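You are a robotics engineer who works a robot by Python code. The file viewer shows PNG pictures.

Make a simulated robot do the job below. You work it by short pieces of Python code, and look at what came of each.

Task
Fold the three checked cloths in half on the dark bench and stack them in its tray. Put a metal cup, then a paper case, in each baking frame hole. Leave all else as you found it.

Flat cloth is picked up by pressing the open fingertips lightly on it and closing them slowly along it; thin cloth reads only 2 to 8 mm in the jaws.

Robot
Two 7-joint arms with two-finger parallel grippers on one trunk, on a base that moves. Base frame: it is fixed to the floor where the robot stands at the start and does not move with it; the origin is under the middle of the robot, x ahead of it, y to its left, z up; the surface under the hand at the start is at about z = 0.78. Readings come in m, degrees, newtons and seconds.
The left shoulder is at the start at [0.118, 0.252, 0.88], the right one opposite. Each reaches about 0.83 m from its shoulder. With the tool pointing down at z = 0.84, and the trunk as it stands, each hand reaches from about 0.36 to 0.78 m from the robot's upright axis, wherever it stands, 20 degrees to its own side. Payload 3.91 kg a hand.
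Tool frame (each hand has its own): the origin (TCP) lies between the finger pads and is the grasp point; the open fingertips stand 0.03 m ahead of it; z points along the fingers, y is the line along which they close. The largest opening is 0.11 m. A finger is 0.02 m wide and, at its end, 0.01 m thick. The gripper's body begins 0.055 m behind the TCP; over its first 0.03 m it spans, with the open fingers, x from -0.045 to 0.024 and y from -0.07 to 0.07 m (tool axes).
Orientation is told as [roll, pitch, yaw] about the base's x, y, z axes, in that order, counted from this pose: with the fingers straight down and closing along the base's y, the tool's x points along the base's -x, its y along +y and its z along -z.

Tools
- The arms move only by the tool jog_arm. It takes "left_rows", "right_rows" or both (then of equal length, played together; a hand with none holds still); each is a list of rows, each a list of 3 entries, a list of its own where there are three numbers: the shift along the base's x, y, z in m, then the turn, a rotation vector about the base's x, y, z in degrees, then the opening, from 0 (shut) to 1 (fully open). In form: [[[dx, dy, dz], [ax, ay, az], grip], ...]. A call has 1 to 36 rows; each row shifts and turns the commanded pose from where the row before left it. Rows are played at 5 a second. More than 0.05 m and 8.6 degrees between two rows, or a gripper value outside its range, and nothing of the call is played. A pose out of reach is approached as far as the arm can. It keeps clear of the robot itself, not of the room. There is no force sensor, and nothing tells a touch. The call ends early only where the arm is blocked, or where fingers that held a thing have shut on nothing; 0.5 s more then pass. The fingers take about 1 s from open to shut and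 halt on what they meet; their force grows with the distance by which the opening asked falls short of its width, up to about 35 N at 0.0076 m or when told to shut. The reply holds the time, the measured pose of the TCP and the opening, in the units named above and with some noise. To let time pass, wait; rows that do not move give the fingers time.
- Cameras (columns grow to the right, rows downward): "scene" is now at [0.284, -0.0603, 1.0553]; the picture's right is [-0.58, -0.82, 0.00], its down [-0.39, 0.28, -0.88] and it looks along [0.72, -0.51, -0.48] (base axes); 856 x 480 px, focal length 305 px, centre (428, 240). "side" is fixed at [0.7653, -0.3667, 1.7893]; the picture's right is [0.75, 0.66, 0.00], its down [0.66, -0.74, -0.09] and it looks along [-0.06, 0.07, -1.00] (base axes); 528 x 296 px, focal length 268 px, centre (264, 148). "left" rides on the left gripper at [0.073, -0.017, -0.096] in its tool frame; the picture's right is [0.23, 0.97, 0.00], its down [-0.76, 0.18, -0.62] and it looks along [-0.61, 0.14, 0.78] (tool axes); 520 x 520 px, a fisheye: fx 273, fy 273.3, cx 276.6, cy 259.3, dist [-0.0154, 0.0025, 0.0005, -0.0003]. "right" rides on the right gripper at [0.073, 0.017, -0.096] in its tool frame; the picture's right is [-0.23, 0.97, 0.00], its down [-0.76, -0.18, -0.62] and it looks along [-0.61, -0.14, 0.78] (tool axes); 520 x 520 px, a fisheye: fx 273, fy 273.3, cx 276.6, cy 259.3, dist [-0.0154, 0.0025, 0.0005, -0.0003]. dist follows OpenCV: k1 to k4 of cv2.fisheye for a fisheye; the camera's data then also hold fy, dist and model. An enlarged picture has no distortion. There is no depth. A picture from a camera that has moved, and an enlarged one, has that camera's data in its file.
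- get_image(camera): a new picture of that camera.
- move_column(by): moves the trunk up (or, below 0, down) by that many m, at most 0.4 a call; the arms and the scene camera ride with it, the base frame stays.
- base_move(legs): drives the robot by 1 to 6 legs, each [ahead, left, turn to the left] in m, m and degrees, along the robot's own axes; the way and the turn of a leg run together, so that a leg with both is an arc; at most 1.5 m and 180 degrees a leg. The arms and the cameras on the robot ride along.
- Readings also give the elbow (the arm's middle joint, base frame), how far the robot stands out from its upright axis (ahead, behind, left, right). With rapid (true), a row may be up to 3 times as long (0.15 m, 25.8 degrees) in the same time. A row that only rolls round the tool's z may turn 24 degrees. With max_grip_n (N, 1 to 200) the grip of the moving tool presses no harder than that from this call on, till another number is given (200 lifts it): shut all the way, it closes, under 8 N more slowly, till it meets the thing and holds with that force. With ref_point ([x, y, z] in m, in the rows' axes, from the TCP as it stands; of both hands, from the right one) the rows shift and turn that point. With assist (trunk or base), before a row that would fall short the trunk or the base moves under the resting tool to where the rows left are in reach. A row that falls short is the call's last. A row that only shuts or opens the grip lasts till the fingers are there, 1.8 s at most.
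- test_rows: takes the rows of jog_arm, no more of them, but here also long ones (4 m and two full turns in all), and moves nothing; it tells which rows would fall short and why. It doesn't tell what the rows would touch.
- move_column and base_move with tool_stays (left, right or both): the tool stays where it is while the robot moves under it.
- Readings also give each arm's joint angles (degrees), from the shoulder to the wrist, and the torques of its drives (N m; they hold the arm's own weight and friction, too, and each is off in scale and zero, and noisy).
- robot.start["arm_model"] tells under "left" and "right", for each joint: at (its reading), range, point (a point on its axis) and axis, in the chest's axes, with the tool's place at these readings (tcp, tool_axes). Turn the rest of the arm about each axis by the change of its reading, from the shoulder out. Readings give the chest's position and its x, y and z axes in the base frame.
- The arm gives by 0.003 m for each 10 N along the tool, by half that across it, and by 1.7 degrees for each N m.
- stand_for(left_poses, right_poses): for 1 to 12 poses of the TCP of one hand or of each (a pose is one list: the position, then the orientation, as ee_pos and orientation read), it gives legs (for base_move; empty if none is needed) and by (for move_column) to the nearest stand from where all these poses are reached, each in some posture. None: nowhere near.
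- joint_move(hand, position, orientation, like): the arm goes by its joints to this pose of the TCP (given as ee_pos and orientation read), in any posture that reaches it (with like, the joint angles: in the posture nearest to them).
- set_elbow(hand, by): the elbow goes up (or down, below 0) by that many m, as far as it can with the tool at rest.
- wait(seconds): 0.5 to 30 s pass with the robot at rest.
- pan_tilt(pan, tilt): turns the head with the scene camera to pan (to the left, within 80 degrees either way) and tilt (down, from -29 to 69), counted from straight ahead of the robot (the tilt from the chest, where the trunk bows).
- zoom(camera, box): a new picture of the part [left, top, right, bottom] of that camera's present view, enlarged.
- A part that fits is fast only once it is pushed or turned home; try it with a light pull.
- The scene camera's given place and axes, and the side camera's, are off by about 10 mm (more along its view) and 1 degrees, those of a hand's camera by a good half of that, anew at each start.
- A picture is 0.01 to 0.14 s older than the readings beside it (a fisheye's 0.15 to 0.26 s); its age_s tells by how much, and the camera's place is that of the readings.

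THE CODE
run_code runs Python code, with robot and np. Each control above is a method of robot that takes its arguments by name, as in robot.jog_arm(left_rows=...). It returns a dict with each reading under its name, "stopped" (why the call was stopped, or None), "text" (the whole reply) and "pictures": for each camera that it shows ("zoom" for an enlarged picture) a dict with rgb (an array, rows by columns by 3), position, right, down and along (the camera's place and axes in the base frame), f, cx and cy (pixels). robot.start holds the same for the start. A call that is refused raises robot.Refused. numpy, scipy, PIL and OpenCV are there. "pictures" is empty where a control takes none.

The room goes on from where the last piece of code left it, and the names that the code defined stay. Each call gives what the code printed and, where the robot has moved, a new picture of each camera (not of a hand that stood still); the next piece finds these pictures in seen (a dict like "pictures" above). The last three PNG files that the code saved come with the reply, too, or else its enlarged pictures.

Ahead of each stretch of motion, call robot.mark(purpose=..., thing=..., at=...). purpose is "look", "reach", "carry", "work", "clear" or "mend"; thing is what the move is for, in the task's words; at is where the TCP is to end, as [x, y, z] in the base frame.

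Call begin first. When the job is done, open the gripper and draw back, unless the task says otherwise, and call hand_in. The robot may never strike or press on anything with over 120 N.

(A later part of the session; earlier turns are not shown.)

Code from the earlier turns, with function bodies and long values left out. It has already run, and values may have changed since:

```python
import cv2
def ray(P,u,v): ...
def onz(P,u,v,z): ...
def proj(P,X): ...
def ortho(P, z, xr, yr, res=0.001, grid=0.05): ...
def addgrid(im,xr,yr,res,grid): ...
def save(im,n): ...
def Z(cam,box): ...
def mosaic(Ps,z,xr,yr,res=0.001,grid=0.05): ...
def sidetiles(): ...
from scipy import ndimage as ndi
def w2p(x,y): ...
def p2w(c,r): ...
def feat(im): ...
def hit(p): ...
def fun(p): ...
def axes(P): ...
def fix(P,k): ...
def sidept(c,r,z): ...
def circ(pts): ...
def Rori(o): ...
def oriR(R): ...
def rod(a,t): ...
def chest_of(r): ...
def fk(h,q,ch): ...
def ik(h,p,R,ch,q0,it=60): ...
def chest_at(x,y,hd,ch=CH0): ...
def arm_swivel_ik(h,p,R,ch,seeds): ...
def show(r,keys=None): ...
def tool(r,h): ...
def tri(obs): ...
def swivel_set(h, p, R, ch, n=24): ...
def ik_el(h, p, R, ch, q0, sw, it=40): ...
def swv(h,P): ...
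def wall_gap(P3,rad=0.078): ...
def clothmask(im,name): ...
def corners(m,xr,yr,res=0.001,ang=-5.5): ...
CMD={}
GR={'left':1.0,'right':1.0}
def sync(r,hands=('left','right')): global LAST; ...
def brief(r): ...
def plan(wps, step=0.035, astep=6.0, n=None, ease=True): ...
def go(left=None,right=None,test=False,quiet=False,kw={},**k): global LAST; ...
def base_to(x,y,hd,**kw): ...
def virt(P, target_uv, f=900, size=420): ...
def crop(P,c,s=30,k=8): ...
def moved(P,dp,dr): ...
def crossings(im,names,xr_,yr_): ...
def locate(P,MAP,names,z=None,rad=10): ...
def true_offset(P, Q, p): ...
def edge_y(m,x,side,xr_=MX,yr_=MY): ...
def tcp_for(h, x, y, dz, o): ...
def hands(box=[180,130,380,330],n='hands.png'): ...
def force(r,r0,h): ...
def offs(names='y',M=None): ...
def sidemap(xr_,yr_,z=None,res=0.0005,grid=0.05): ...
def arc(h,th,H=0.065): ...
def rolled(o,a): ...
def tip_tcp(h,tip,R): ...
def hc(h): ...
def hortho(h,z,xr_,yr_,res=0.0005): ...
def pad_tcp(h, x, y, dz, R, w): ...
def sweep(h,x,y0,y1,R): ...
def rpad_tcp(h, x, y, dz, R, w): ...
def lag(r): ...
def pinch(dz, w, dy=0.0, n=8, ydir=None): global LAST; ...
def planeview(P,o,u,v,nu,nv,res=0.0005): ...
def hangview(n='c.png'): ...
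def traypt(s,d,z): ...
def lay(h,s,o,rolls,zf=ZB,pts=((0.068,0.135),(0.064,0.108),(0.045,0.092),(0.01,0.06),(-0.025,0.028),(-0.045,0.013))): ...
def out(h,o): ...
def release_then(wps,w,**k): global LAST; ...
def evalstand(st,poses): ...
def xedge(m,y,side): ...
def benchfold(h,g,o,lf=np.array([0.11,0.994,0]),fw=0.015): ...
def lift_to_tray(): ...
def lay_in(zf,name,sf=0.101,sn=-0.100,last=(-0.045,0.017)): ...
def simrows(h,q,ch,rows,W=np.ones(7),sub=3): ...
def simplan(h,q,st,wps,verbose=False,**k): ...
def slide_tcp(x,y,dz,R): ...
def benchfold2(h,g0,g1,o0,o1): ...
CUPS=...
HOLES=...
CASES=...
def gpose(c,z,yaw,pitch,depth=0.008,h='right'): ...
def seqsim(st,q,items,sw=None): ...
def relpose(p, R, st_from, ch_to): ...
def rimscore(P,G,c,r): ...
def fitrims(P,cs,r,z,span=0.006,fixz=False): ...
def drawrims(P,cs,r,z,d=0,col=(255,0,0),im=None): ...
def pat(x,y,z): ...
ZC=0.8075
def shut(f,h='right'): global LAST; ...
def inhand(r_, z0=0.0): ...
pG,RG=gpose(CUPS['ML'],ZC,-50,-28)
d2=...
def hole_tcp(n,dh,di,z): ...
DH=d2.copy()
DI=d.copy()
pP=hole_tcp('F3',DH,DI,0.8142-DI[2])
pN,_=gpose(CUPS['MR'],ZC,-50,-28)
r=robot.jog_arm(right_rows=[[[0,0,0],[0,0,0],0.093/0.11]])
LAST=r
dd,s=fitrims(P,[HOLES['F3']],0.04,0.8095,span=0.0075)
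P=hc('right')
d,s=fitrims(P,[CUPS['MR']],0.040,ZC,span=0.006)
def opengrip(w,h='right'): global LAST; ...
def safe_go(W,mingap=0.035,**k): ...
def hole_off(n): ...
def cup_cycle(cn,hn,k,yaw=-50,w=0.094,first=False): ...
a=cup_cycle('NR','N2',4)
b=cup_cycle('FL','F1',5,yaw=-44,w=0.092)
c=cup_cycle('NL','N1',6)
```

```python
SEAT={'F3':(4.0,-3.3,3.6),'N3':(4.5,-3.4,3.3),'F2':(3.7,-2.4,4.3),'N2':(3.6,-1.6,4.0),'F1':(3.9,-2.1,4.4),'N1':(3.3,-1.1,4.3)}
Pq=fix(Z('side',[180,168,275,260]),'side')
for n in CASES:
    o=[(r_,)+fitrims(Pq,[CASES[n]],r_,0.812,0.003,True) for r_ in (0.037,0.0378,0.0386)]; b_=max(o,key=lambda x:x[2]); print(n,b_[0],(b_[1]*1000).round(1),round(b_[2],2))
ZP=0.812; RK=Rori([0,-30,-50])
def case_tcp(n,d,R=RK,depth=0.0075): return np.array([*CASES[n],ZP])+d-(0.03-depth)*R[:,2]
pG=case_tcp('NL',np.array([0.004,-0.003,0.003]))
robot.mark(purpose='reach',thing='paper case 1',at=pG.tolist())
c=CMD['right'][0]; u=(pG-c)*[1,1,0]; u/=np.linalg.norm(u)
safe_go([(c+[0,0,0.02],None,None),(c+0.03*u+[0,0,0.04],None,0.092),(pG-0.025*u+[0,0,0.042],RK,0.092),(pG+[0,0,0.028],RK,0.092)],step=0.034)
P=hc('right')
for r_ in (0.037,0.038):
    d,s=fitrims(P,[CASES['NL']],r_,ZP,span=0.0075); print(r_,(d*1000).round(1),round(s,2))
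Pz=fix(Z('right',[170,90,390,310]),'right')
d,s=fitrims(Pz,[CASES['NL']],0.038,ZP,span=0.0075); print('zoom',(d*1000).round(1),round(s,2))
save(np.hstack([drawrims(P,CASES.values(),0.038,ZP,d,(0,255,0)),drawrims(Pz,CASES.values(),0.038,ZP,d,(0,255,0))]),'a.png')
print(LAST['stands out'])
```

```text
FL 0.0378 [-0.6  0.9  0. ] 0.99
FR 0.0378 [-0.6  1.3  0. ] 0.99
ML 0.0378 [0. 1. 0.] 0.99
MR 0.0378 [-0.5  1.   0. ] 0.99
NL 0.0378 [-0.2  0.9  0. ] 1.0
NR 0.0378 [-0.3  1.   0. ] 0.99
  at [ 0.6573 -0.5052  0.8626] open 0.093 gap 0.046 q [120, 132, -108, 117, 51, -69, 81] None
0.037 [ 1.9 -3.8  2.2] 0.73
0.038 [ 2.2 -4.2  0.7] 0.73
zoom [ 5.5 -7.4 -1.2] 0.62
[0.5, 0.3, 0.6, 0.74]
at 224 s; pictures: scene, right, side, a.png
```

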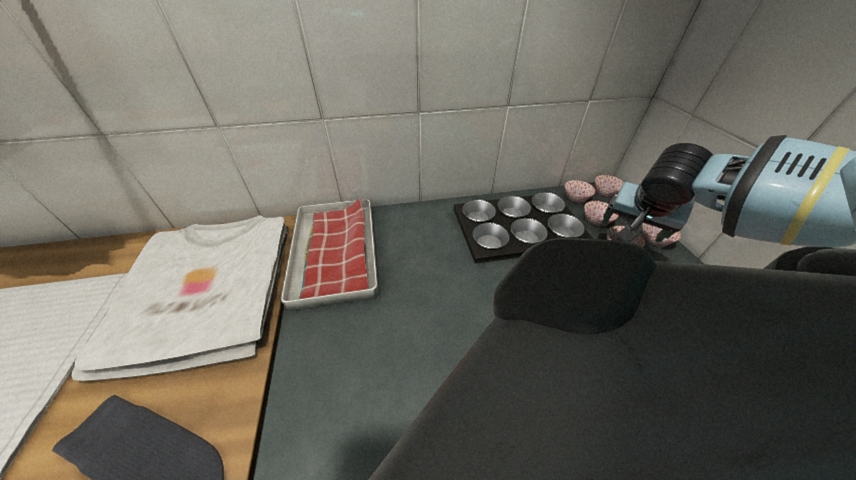

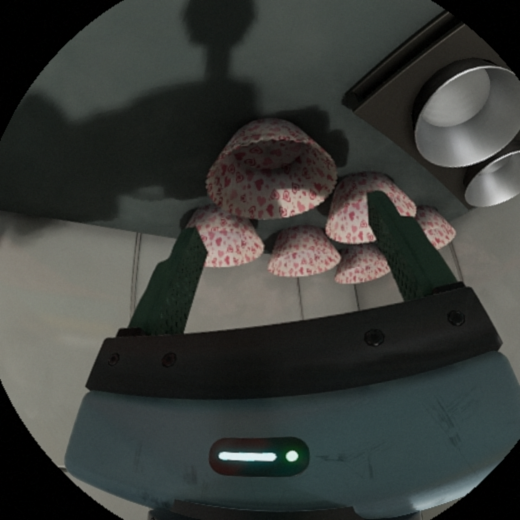

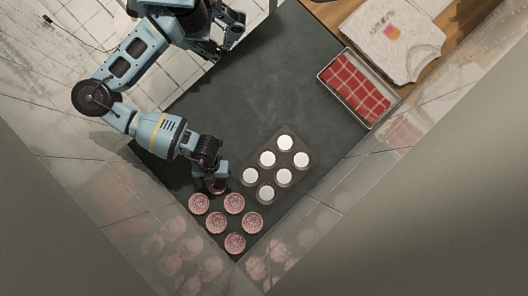

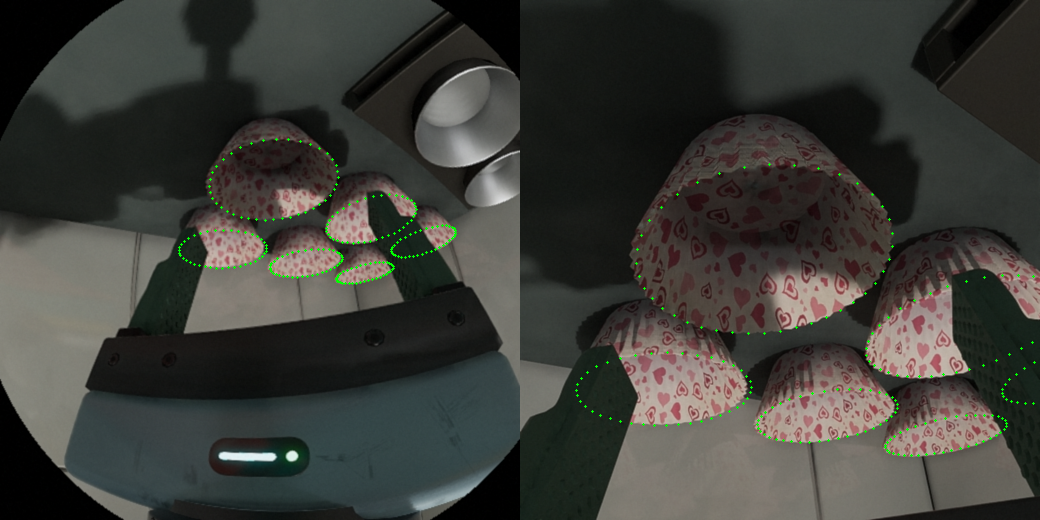

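```python
Pz2=fix(Z('right',[380,30,520,220]),'right')
print('N3',[(np.round(fitrims(PP,[HOLES['N3']],0.04,0.8095,span=0.0075)[0]*1000,1)) for PP in (P,Pz2)])
Pz=fix(Z('right',[170,80,470,380]),'right')
for r_ in (0.0365,0.0378):
    d,s=fitrims(Pz,[CASES[k] for k in ('NL','NR','ML','MR','FR')],r_,ZP,span=0.0075); print('joint',r_,(d*1000).round(1),round(s,2))
Pk=fix(Z('right',[195,105,355,245]),'right'); im=Pk['rgb'].copy()
im=drawrims(Pk,[CASES['NL']],0.0378,ZP,np.array([0.0035,-0.003,0.001]),(0,255,0),im)
im=drawrims(Pk,[CASES['NL']],0.025,0.784,np.array([0.0035,-0.003,0.0]),(0,255,255),im)
save(cv2.resize((255*(im/255.)**0.7).astype(np.uint8),None,fx=1.8,fy=1.8),'a.png')
```

```text
N3 [array([ 2.6, -6. ,  3.5]), array([ 3.7, -6.2,  3. ])]
joint 0.0365 [ 1.7 -5.9  0.7] 0.5
joint 0.0378 [ 3.3 -5.7  0. ] 0.57
at 224 s; pictures: a.png
```

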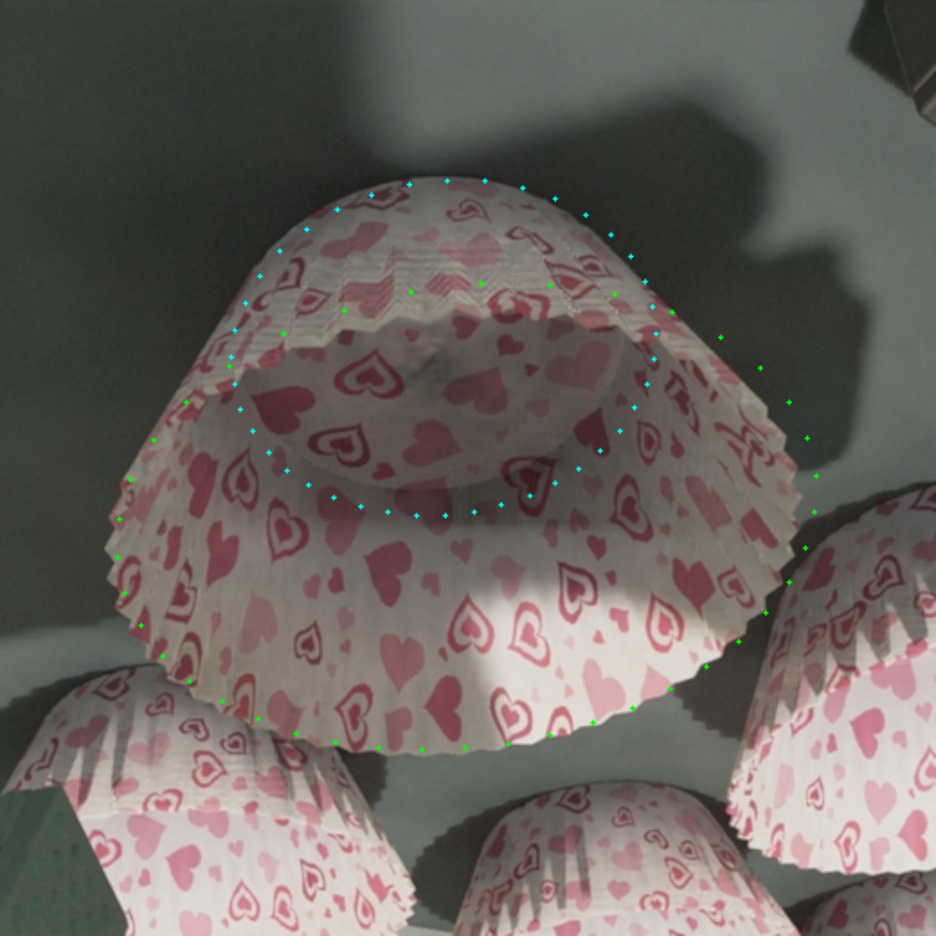

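```python
uv=np.array([(106,548),(125,608),(215,716),(340,751),(450,755),(600,725),(720,658),(790,558),(800,495),(770,412),(690,355),(620,329),(540,317),(440,316),(350,333),(270,362),(200,402),(150,447)])/1.8
for z in (0.808,0.810,0.812,0.814,0.816):
    X=np.array([onz(Pk,u,v,z) for u,v in uv]); c_,r_=circ(X); print(z,((c_-CASES['NL'])*1000).round(1),round(r_,4),np.std(np.linalg.norm(X[:,:2]-c_,axis=1)).round(4))
```

```text
0.808 [  7.1 -11.3] 0.0396 0.0005
0.81 [ 5.7 -9.1] 0.0388 0.0005
0.812 [ 4.3 -6.9] 0.038 0.0005
0.814 [ 2.9 -4.6] 0.0372 0.0004
0.816 [ 1.5 -2.4] 0.0364 0.0004
at 224 s; pictures: none, as the robot has not moved
```

```python
DK=np.array([0.0035,-0.0057,0.001])
pG=case_tcp('NL',DK,depth=0.007)
safe_go([(pG+[0,0,0.016],RK,0.091),(pG,RK,0.091)],step=0.012)
a=Z('right',[170,110,400,340])['rgb']
r=shut(1.5)
Pk=fix(Z('right',[170,110,400,340]),'right')
save(np.hstack([a,Pk['rgb']]),'a.png'); print(r['text'].split('head pan')[1])
```

```text
at [ 0.6573 -0.5076  0.8327] open 0.0901 gap 0.048 q [122, 131, -114, 115, 47, -66, 83] None
grip 0.0611 t 227.9 None
, tilt: [-49.9, 45.0]
at 228 s; pictures: scene, right, side, a.png
```

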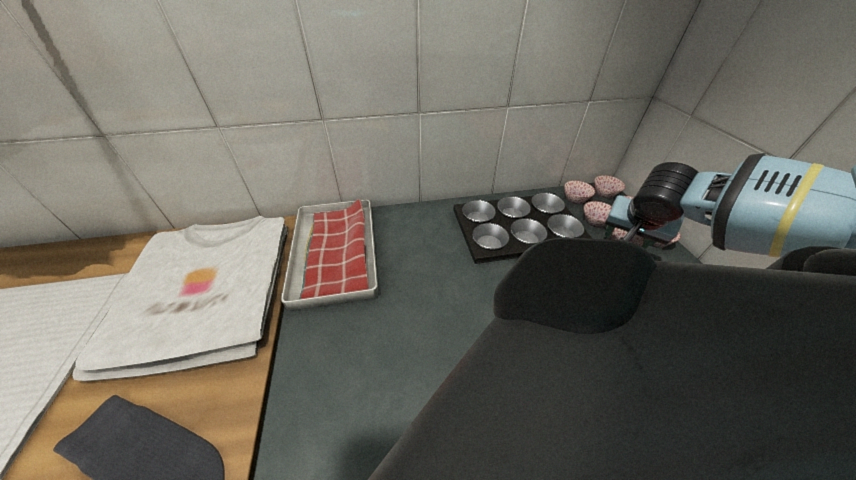

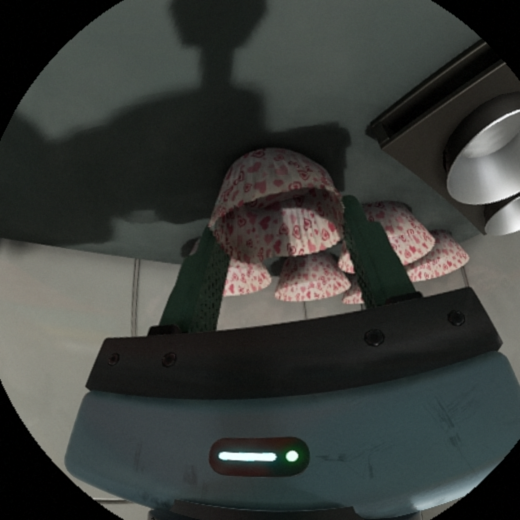

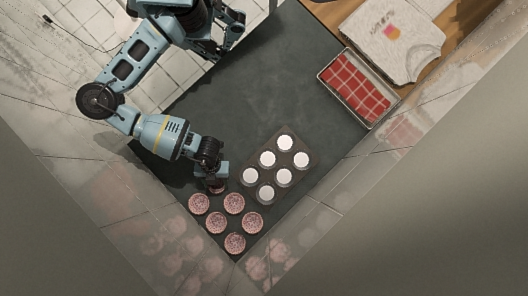

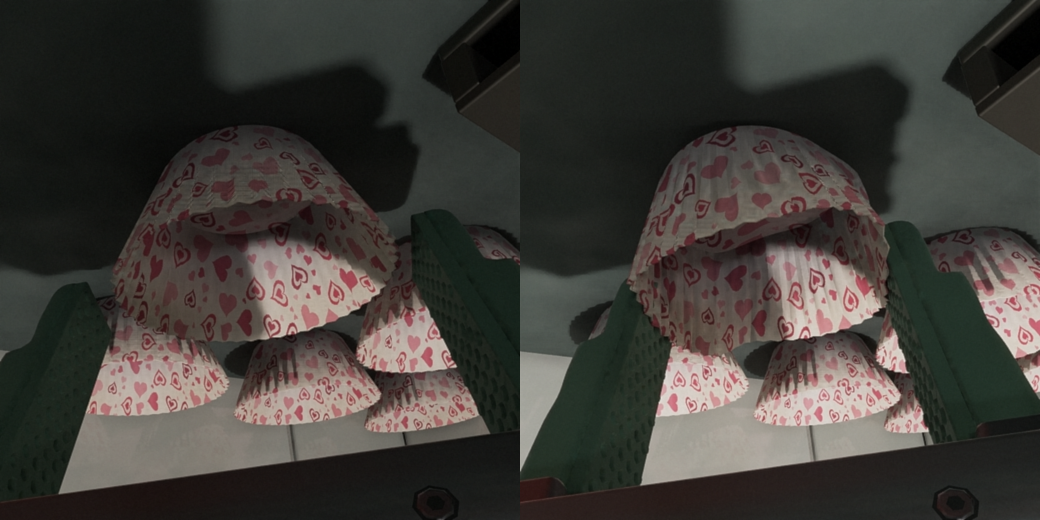

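```python
a=Z('right',[185,125,375,315])['rgb']; s1=Z('side',[190,165,245,200])['rgb']
robot.mark(purpose='reach',thing='paper case 1: ease the grip',at=pG.tolist())
r=opengrip(0.068); print(r['right_opening'],r['stopped'])
b=Z('right',[185,125,375,315])['rgb']; s2=Z('side',[190,165,245,200])['rgb']
g=lambda im:(255*(im/255.)**0.7).astype(np.uint8)
save(g(np.hstack([a,b])),'a.png'); save(g(np.hstack([s1,s2])),'b.png')
```

```text
0.068 None
at 229 s; pictures: scene, right, side, a.png, b.png
```

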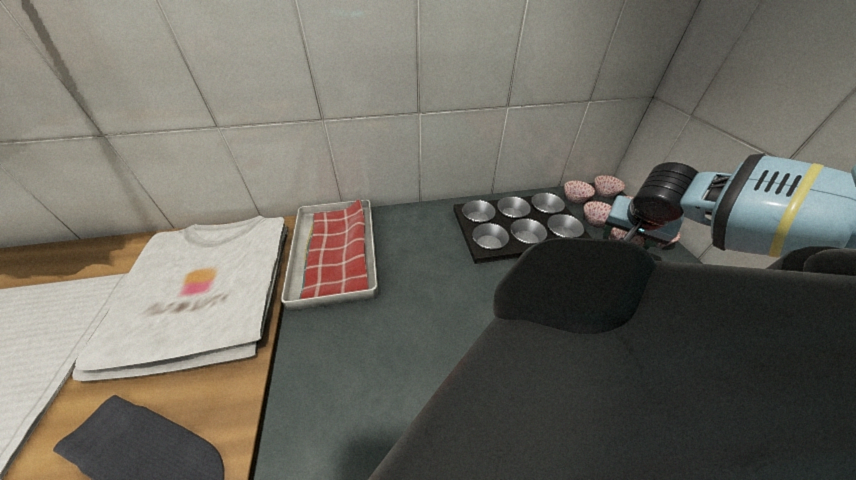

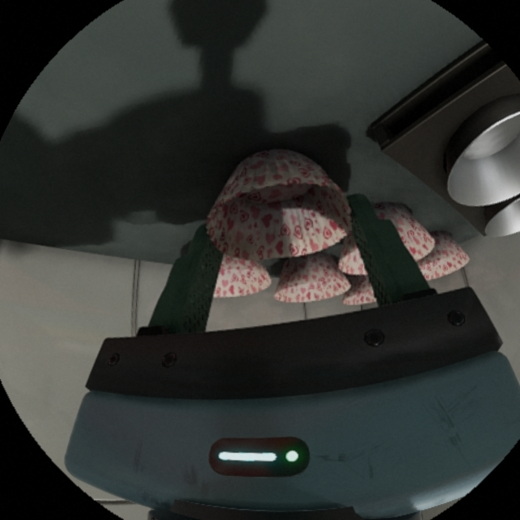

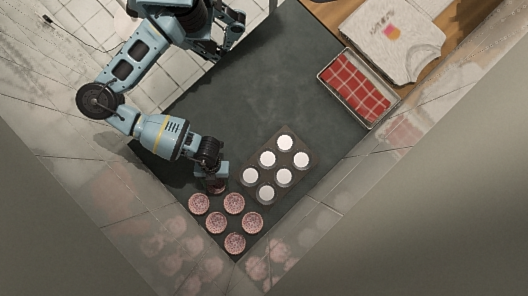

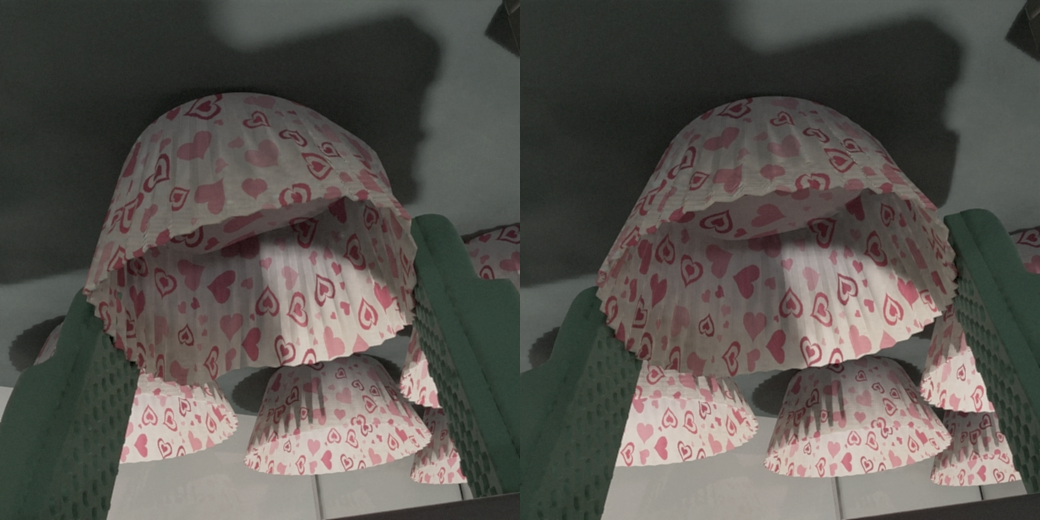

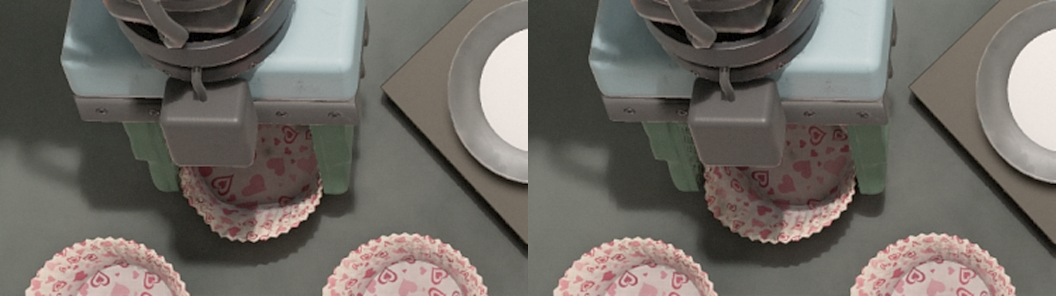

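```python
def cup_pt(n): return np.array([*HOLES[n],0.8095])+np.array(SEAT[n])/1000
def drop_tcp(n,R=RK,gap=0.002,di=np.zeros(3)):
    # fingertips' lowest corner stays gap over the cup's rim; grasp point over the cup's middle
    low=0.007*abs(R[2,2])+0.0093*abs(R[2,0]); c=cup_pt(n)+[0,0,low+gap]-di*[1,1,0]
    return c-0.023*R[:,2]
pP=drop_tcp('N1'); u=(pP-pG)*[1,1,0]; u/=np.linalg.norm(u)
robot.mark(purpose='carry',thing='paper case 1 into a metal cup',at=pP.tolist())
safe_go([(pG+[0,0,0.03],RK,0.068),(pG+0.025*u+[0,0,0.052],RK,0.068),(pP-0.025*u+[0,0,0.04],RK,0.068),(pP+[0,0,0.022],RK,0.068)],step=0.028)
P=hc('right'); dd,s=fitrims(P,[HOLES['F1']],0.04,0.8095,span=0.0075); print('F1',(dd*1000).round(1),round(s,2))
Pk=fix(Z('right',[185,105,375,295]),'right'); p,R=tool(LAST,'right'); c_=p+0.023*R[:,2]
im=drawrims(Pk,[c_[:2]],0.024,c_[2]-0.029,0,(0,255,255)); im=drawrims(Pk,[cup_pt('N1')[:2]],0.04,cup_pt('N1')[2],0,(0,255,0),im)
save(g(np.hstack([b,im])),'a.png'); save(Z('scene',[440,190,560,270])['rgb'],'b.png')
```

```text
at [ 0.7432 -0.2208  0.8684] open 0.068 gap 0.162 q [119, 85, -107, 119, 56, -92, 123] None
F1 [ 2.2 -0.   4. ] 0.74
at 232 s; pictures: scene, right, side, a.png, b.png
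```

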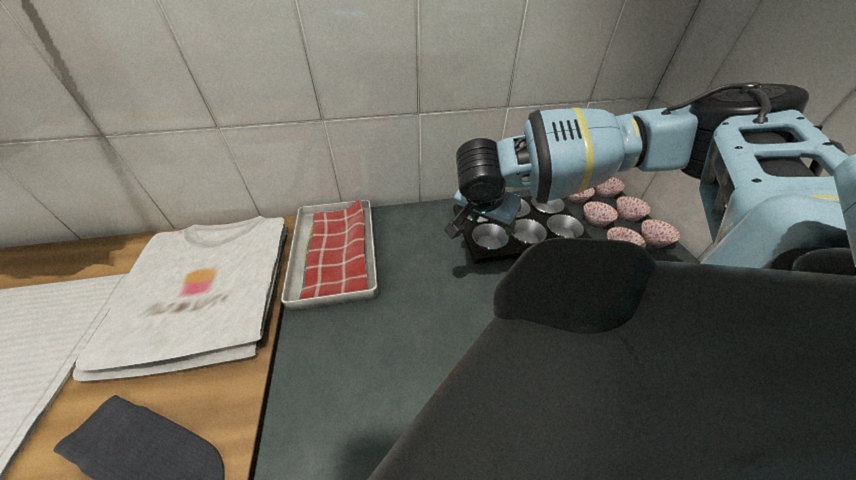

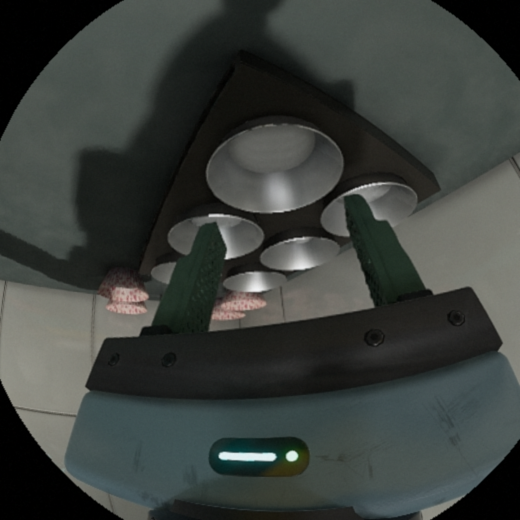

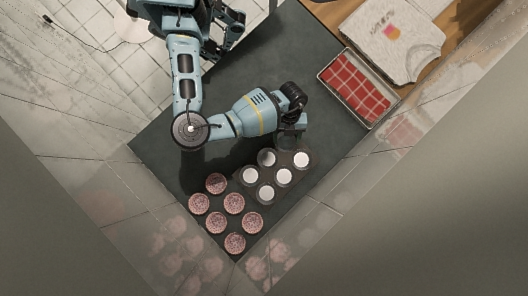

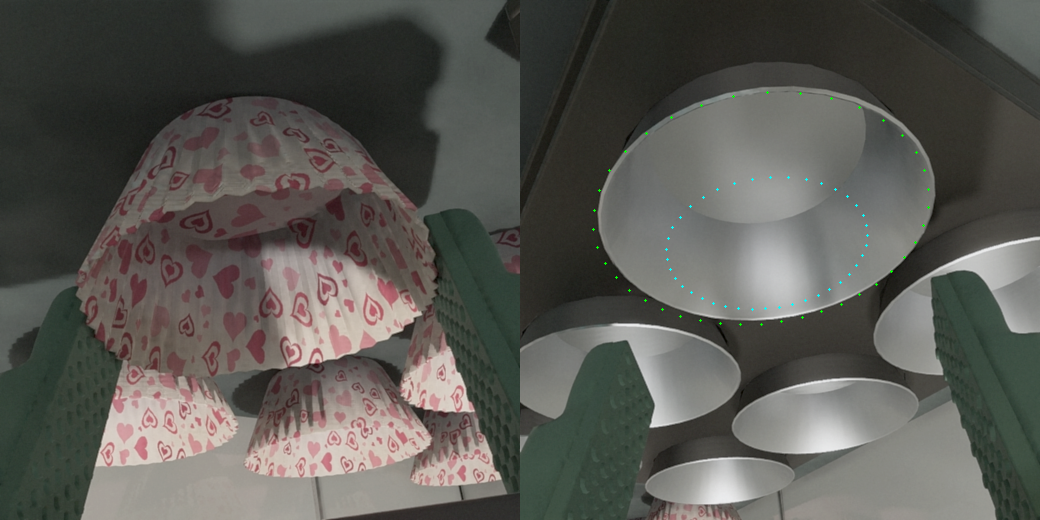

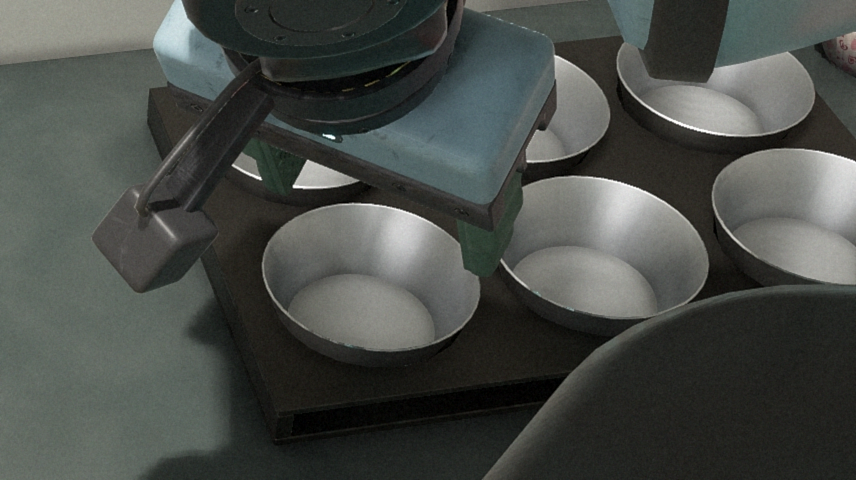

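```python
Pq=fix(Z('side',[183,165,255,220]),'side')
for r_ in (0.035,0.036,0.037,0.0378,0.0386):
    d,s=fitrims(Pq,[CASES['NL']],r_,0.812,0.006,True); print(r_,(d*1000).round(1),round(s,2))
save(g(ortho(Pq,0.812,(0.60,0.72),(-0.67,-0.45),res=0.00022,grid=0)),'a.png'); save(Z('scene',[590,200,690,256])['rgb'],'b.png')
```

```text
0.035 [-0.4 -3.1 -0. ] 0.6
0.036 [-0.4 -1.8  0. ] 0.62
0.037 [-3.6 -0.9  0. ] 0.74
0.0378 [-2.8  0.6 -0. ] 0.96
0.0386 [-2.6  0.3 -0. ] 0.99
at 232 s; pictures: a.png, b.png
```

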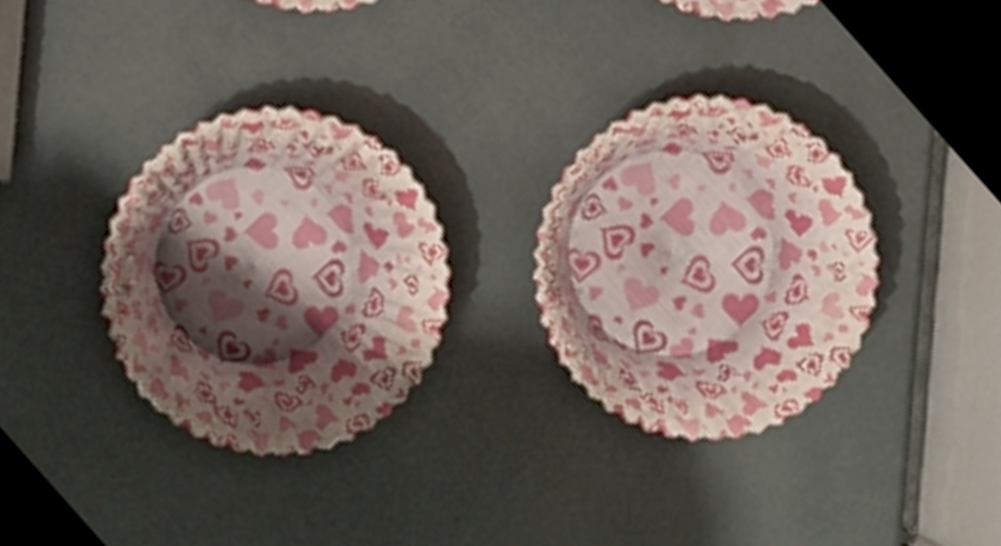

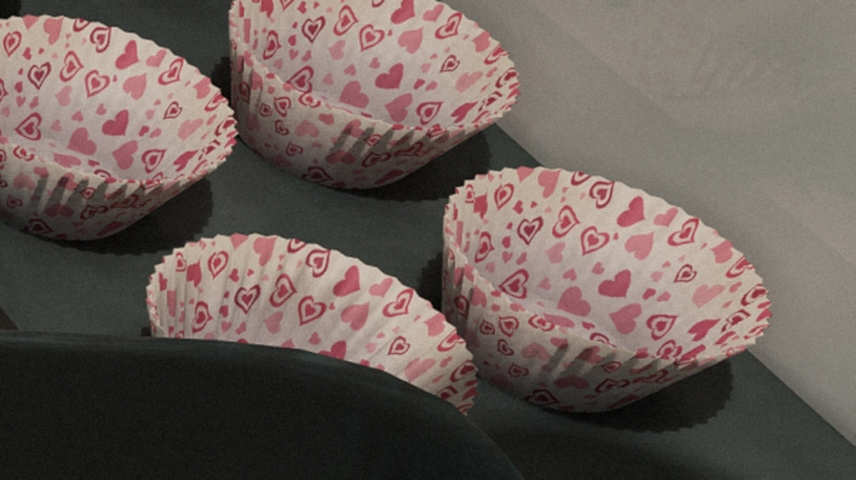

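```python
CASES['NL']=(0.661-0.0024,-0.511-0.0005)
DEP=0.012
pG=case_tcp('NL',DK,depth=DEP)
robot.mark(purpose='mend',thing='paper case 1: grip it again',at=pG.tolist())
c=CMD['right'][0]; u=(pG-c)*[1,1,0]; u/=np.linalg.norm(u)
safe_go([(c+0.04*u+[0,0,0.012],None,0.075),(pG-0.025*u+[0,0,0.046],RK,0.091),(pG+[0,0,0.024],RK,0.091),(pG,RK,0.091)],step=0.032)
a=Z('right',[185,105,385,305])['rgb']
t0=LAST['clock']; r=shut(1.5); print('took',r['clock']-t0)
b=Z('right',[185,105,385,305])['rgb']
robot.mark(purpose='carry',thing='paper case 1 into a metal cup',at=pP.tolist())
r=go(right=[(pG+[0,0,0.035],RK,0)],step=0.015,quiet=True); print(r['right_opening'],r['stopped'])
c=Z('right',[185,105,385,305])['rgb']
save(g(np.hstack([a,b,c])),'a.png')
```

```text
at [ 0.6564 -0.5101  0.8281] open 0.0911 gap 0.048 q [122, 130, -114, 114, 47, -64, 83] None
grip 0.0613 t 237.8 None
took 2.3000000000000114
0.0613 None
at 239 s; pictures: scene, right, side, a.png
```

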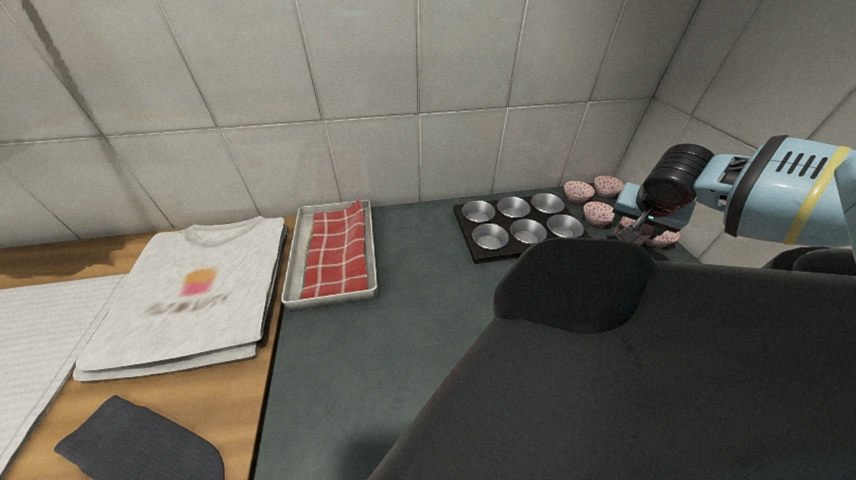

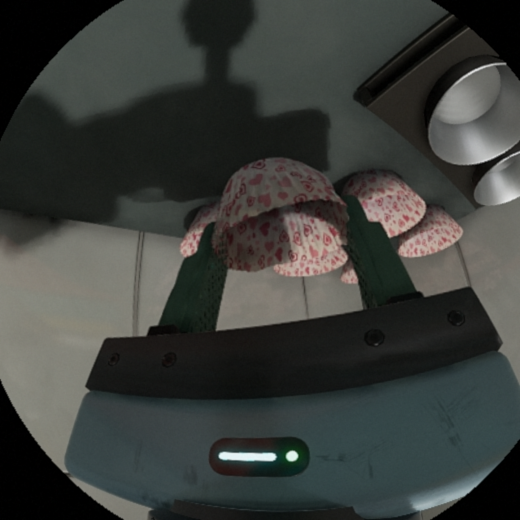

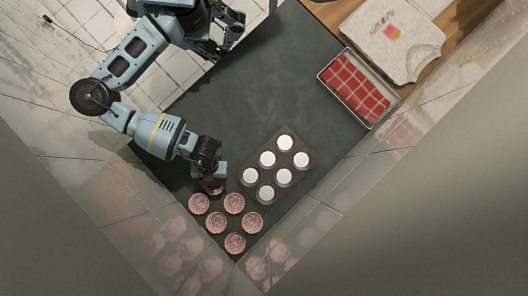

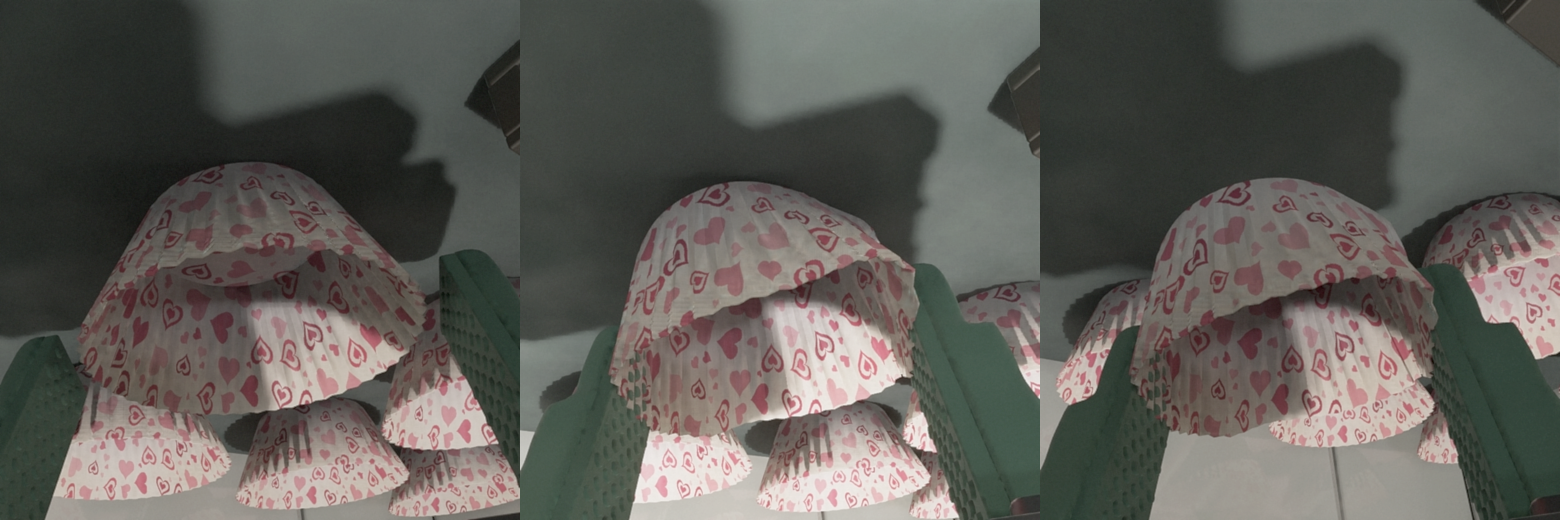

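```python
def drop_tcp(n,R=RK,gap=0.002,di=np.zeros(3),dep=DEP):
    low=dep*abs(R[2,2])+0.0093*abs(R[2,0]); c=cup_pt(n)+[0,0,low+gap]-di*[1,1,0]+[-0.0008,0.0012,0]
    return c-(0.03-dep)*R[:,2]
pP=drop_tcp('N1'); u=(pP-pG)*[1,1,0]; u/=np.linalg.norm(u)
r=safe_go([(pG+0.025*u+[0,0,0.054],RK,0),(pP-0.025*u+[0,0,0.034],RK,0),(pP+[0,0,0.017],RK,0)],step=0.03)
Pk=fix(Z('right',[185,105,385,305]),'right'); p,R=tool(LAST,'right'); c_=p+(0.03-DEP)*R[:,2]
im=drawrims(Pk,[c_[:2]],0.024,c_[2]-0.029,0,(0,255,255)); im=drawrims(Pk,[cup_pt('N1')[:2]],0.04,cup_pt('N1')[2],0,(0,255,0),im)
save(g(im),'a.png'); save(Z('scene',[450,195,540,260])['rgb'],'b.png'); save(Z('side',[262,122,312,162])['rgb'],'c.png')
```

```text
at [ 0.744  -0.2218  0.8634] open 0.0613 gap 0.163 q [119, 85, -109, 119, 56, -91, 123] None
at 242 s; pictures: scene, right, side, a.png, b.png, c.png
```

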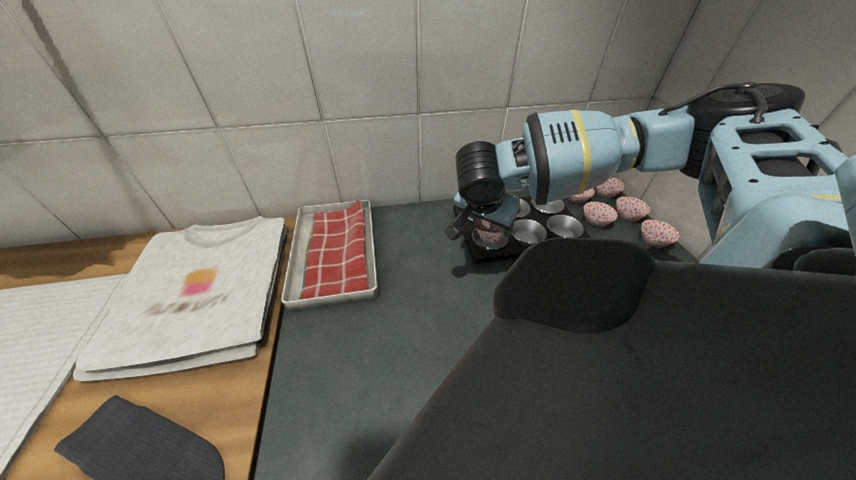

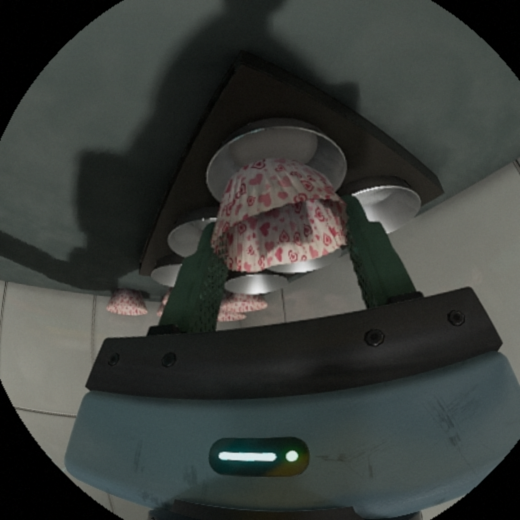

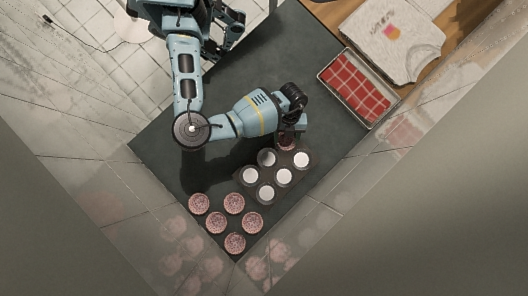

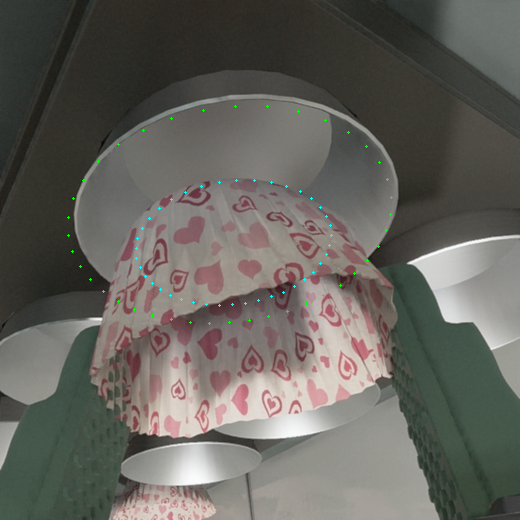

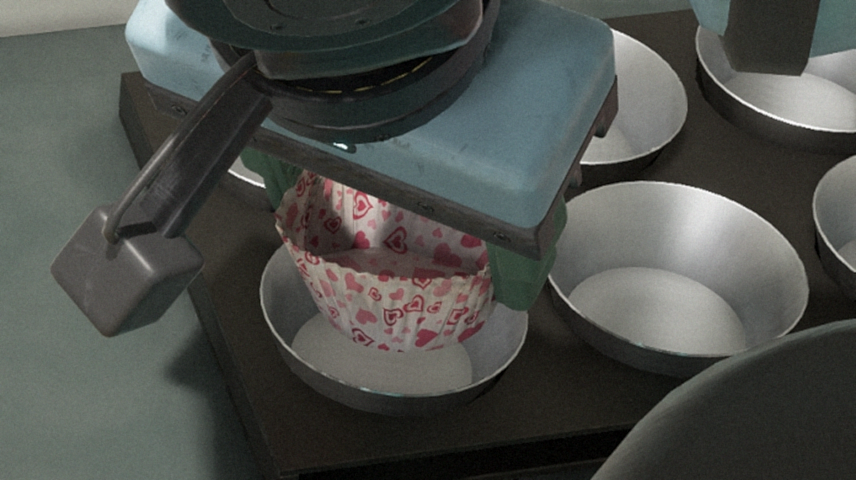

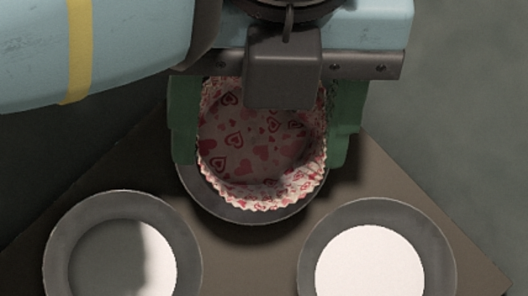

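```python
P=hc('right'); dd,s=fitrims(P,[HOLES['N1']],0.04,0.8095,span=0.006); print('N1',(dd*1000).round(1),round(s,2))
pP=drop_tcp('N1',gap=0.0015)+[0,0.001,0]
safe_go([(pP,RK,0)],step=0.01)
robot.mark(purpose='clear',thing='paper case 1',at=(pP+[0,0,0.03]).tolist())
r=opengrip(0.088); print(r['right_opening'])
a=Z('right',[175,95,395,315])['rgb']; save(Z('scene',[450,195,540,260])['rgb'],'b.png'); save(Z('side',[262,122,312,162])['rgb'],'c.png'); save(g(a),'a.png')
```

```text
N1 [3.  1.5 3.3] 0.75
  at [ 0.7442 -0.2211  0.8463] open 0.0613 gap 0.167 q [117, 84, -110, 118, 55, -89, 125] None
0.0882
at 244 s; pictures: scene, right, side, b.png, c.png, a.png
```

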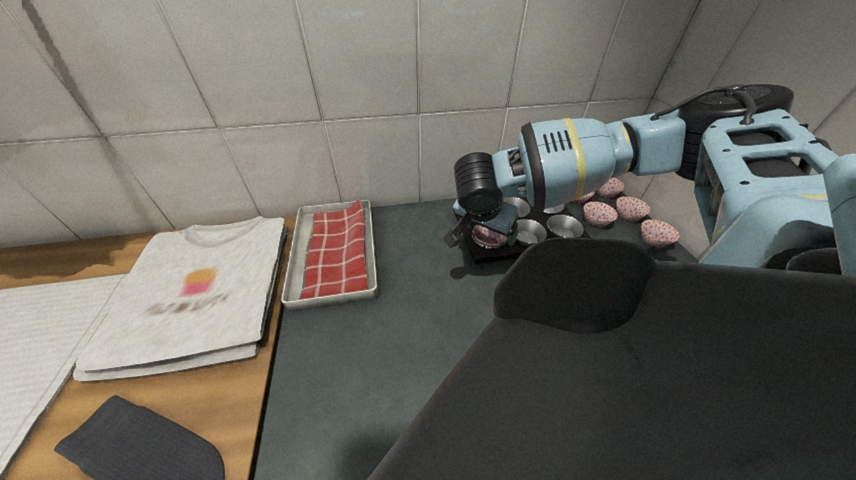

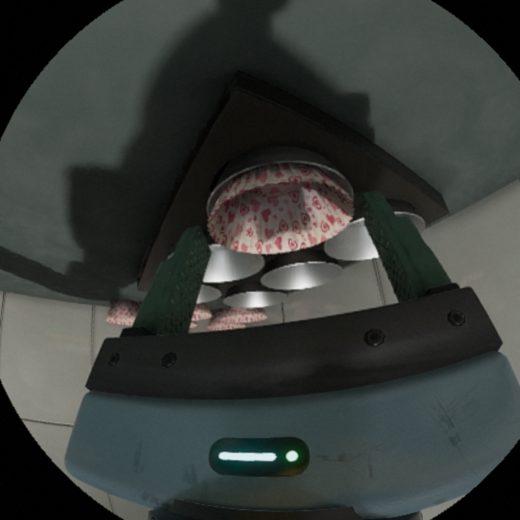

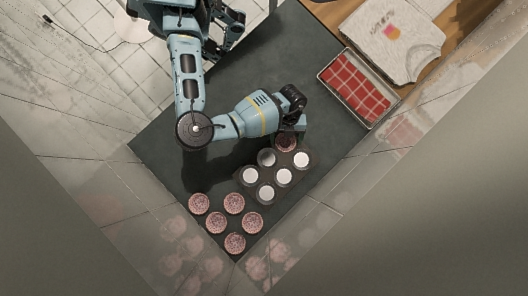

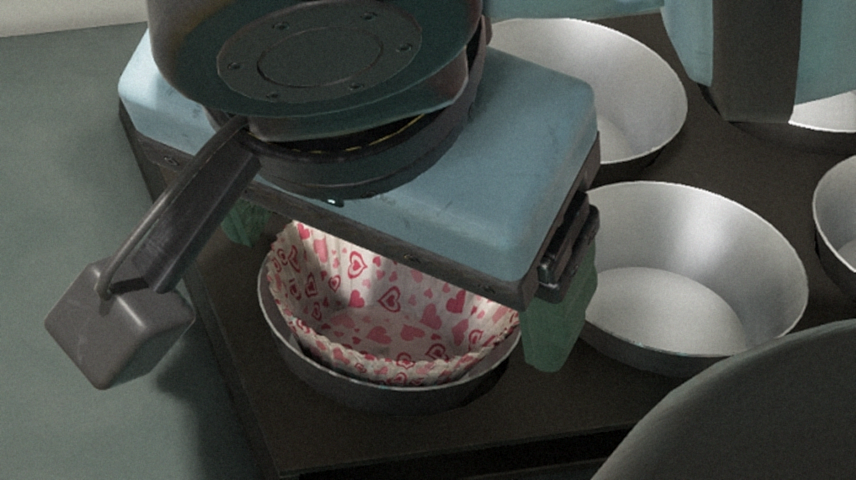

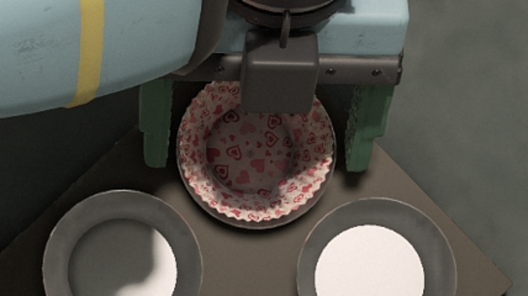

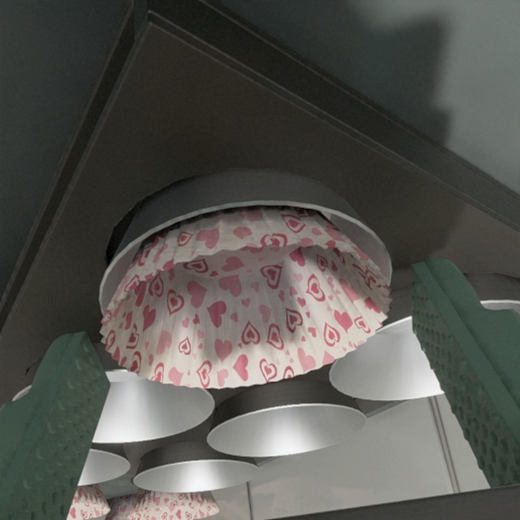

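```python
Pk=fix(Z('right',[175,95,395,315]),'right')
uvc=[(101,330),(112,358),(150,380),(205,388),(270,381),(330,360),(375,330),(390,298),(375,268),(340,251),(290,245),(230,250),(170,263),(125,288)]
uvm=[(101,290),(120,255),(165,224),(220,205),(280,200),(340,215),(378,243),(392,275)]
for nm,uv in (('case',uvc),('cup',uvm)):
  for z in (0.812,0.815,0.818,0.821,0.824,0.827):
    X=np.array([onz(Pk,u,v,z) for u,v in uv]); c_,r_=circ(X); print(nm,z,((c_-HOLES['N1'])*1000).round(1),round(r_,4),np.std(np.linalg.norm(X[:,:2]-c_,axis=1)).round(4))
Pq=fix(Z('side',[262,122,312,162]),'side')
save(g(ortho(Pq,0.815,(0.69,0.80),(-0.29,-0.17),res=0.0002,grid=0.02)),'a.png')
```

```text
case 0.812 [ 15. -18.] 0.0432 0.0014
case 0.815 [ 12.1 -13.5] 0.0416 0.0013
case 0.818 [ 9.3 -9. ] 0.04 0.0013
case 0.821 [ 6.4 -4.5] 0.0384 0.0012
case 0.824 [3.5 0. ] 0.0368 0.0012
case 0.827 [0.6 4.5] 0.0352 0.0011
cup 0.812 [ 7.8 -4. ] 0.0406 0.0004
cup 0.815 [5.2 0. ] 0.0391 0.0004
cup 0.818 [2.6 4. ] 0.0376 0.0004
cup 0.821 [-0.  8.] 0.0361 0.0003
cup 0.824 [-2.6 12. ] 0.0346 0.0003
cup 0.827 [-5.2 16. ] 0.0331 0.0003
at 244 s; pictures: a.png
```

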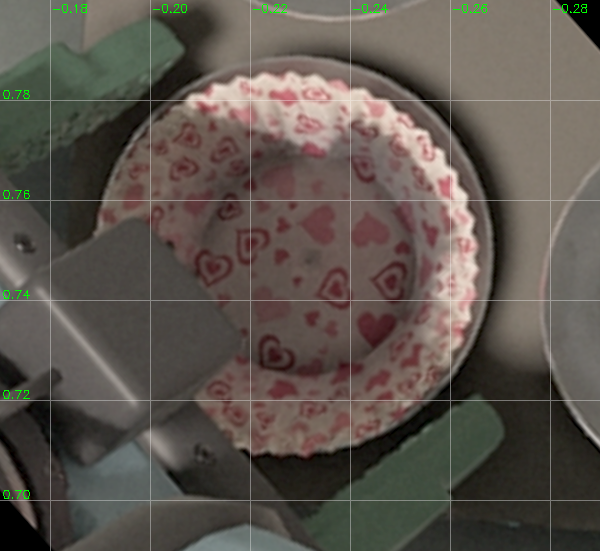

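```python
def tip_at(n,zlow,fwd=0.006,R=RK):
    f=R[:,2]*[1,1,0]; f/=np.linalg.norm(f); c=cup_pt(n)+[-0.0003,0.0018,0]+fwd*f; c[2]=zlow+0.0093*abs(R[2,0])
    return c-0.03*R[:,2]
def press_home(n,k,zlow=0.7905):
    global LAST
    c=CMD['right'][0]; top=tip_at(n,0.8315); bot=tip_at(n,zlow); w=GR['right']
    robot.mark(purpose='work',thing='paper case %d: press it home in its cup'%k,at=bot.tolist())
    pts=[(c+[0,0,0.009],w),(c+[0,0,0.016],w),((c+[0,0,0.016]+top)/2,0.5),(top+[0,0,0.0005],0.2),(top,0.0),(top-[0,0,0.002],0.0),(top-[0,0,0.014],0),(bot+[0,0,0.014],0),(bot+[0,0,0.006],0),(bot+[0,0,0.002],0),(bot,0)]
    rows=[]; prev=c
    for p,gq in pts: rows.append([(p-prev).tolist(),[0,0,0],float(gq)]); prev=p
    r0=LAST; r=robot.jog_arm(right_rows=rows,max_grip_n=200); LAST=r; CMD['right']=(bot,CMD['right'][1]); GR['right']=0
    print('press: lag mm',((np.array(r['right_ee_pos'])-bot)*1000).round(1),'F',force(r,r0,'right').round(1),'open',r['right_opening'],r['stopped'])
    return r
def case_height(n):
    # rim height of a case that stands in cup n, from the hand camera
    P=hc('right'); best=[]
    G=np.log(ndi.gaussian_filter(P['rgb'][...,0].astype(float)-0.0*P['rgb'][...,1],0.8)+12)
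    return P
r=press_home('N1',1)
a=Z('right',[165,95,405,335])['rgb']
c=CMD['right'][0]
robot.mark(purpose='clear',thing='paper case 1',at=(c+[0,0,0.05]).tolist())
safe_go([(c+[0,0,0.055],RK,0.0)],step=0.022)
Pk=fix(Z('right',[175,75,395,295]),'right'); im=drawrims(Pk,[cup_pt('N1')[:2]+[0,0.0015]],0.0365,0.8185,0,(0,255,0)); im=drawrims(Pk,[cup_pt('N1')[:2]+[0,0.0015]],0.0368,0.8235,0,(0,255,255),im)
save(g(np.hstack([a,im])),'a.png'); save(Z('scene',[450,195,540,260])['rgb'],'b.png')
```

```text
press: lag mm [0.2 1.2 3.3] F [-2.  -1.1 11.6] open 0.0 None
  at [ 0.744  -0.2213  0.8757] open 0.0 gap 0.161 q [117, 85, -104, 119, 57, -93, 122] None
at 249 s; pictures: scene, right, side, a.png, b.png
```

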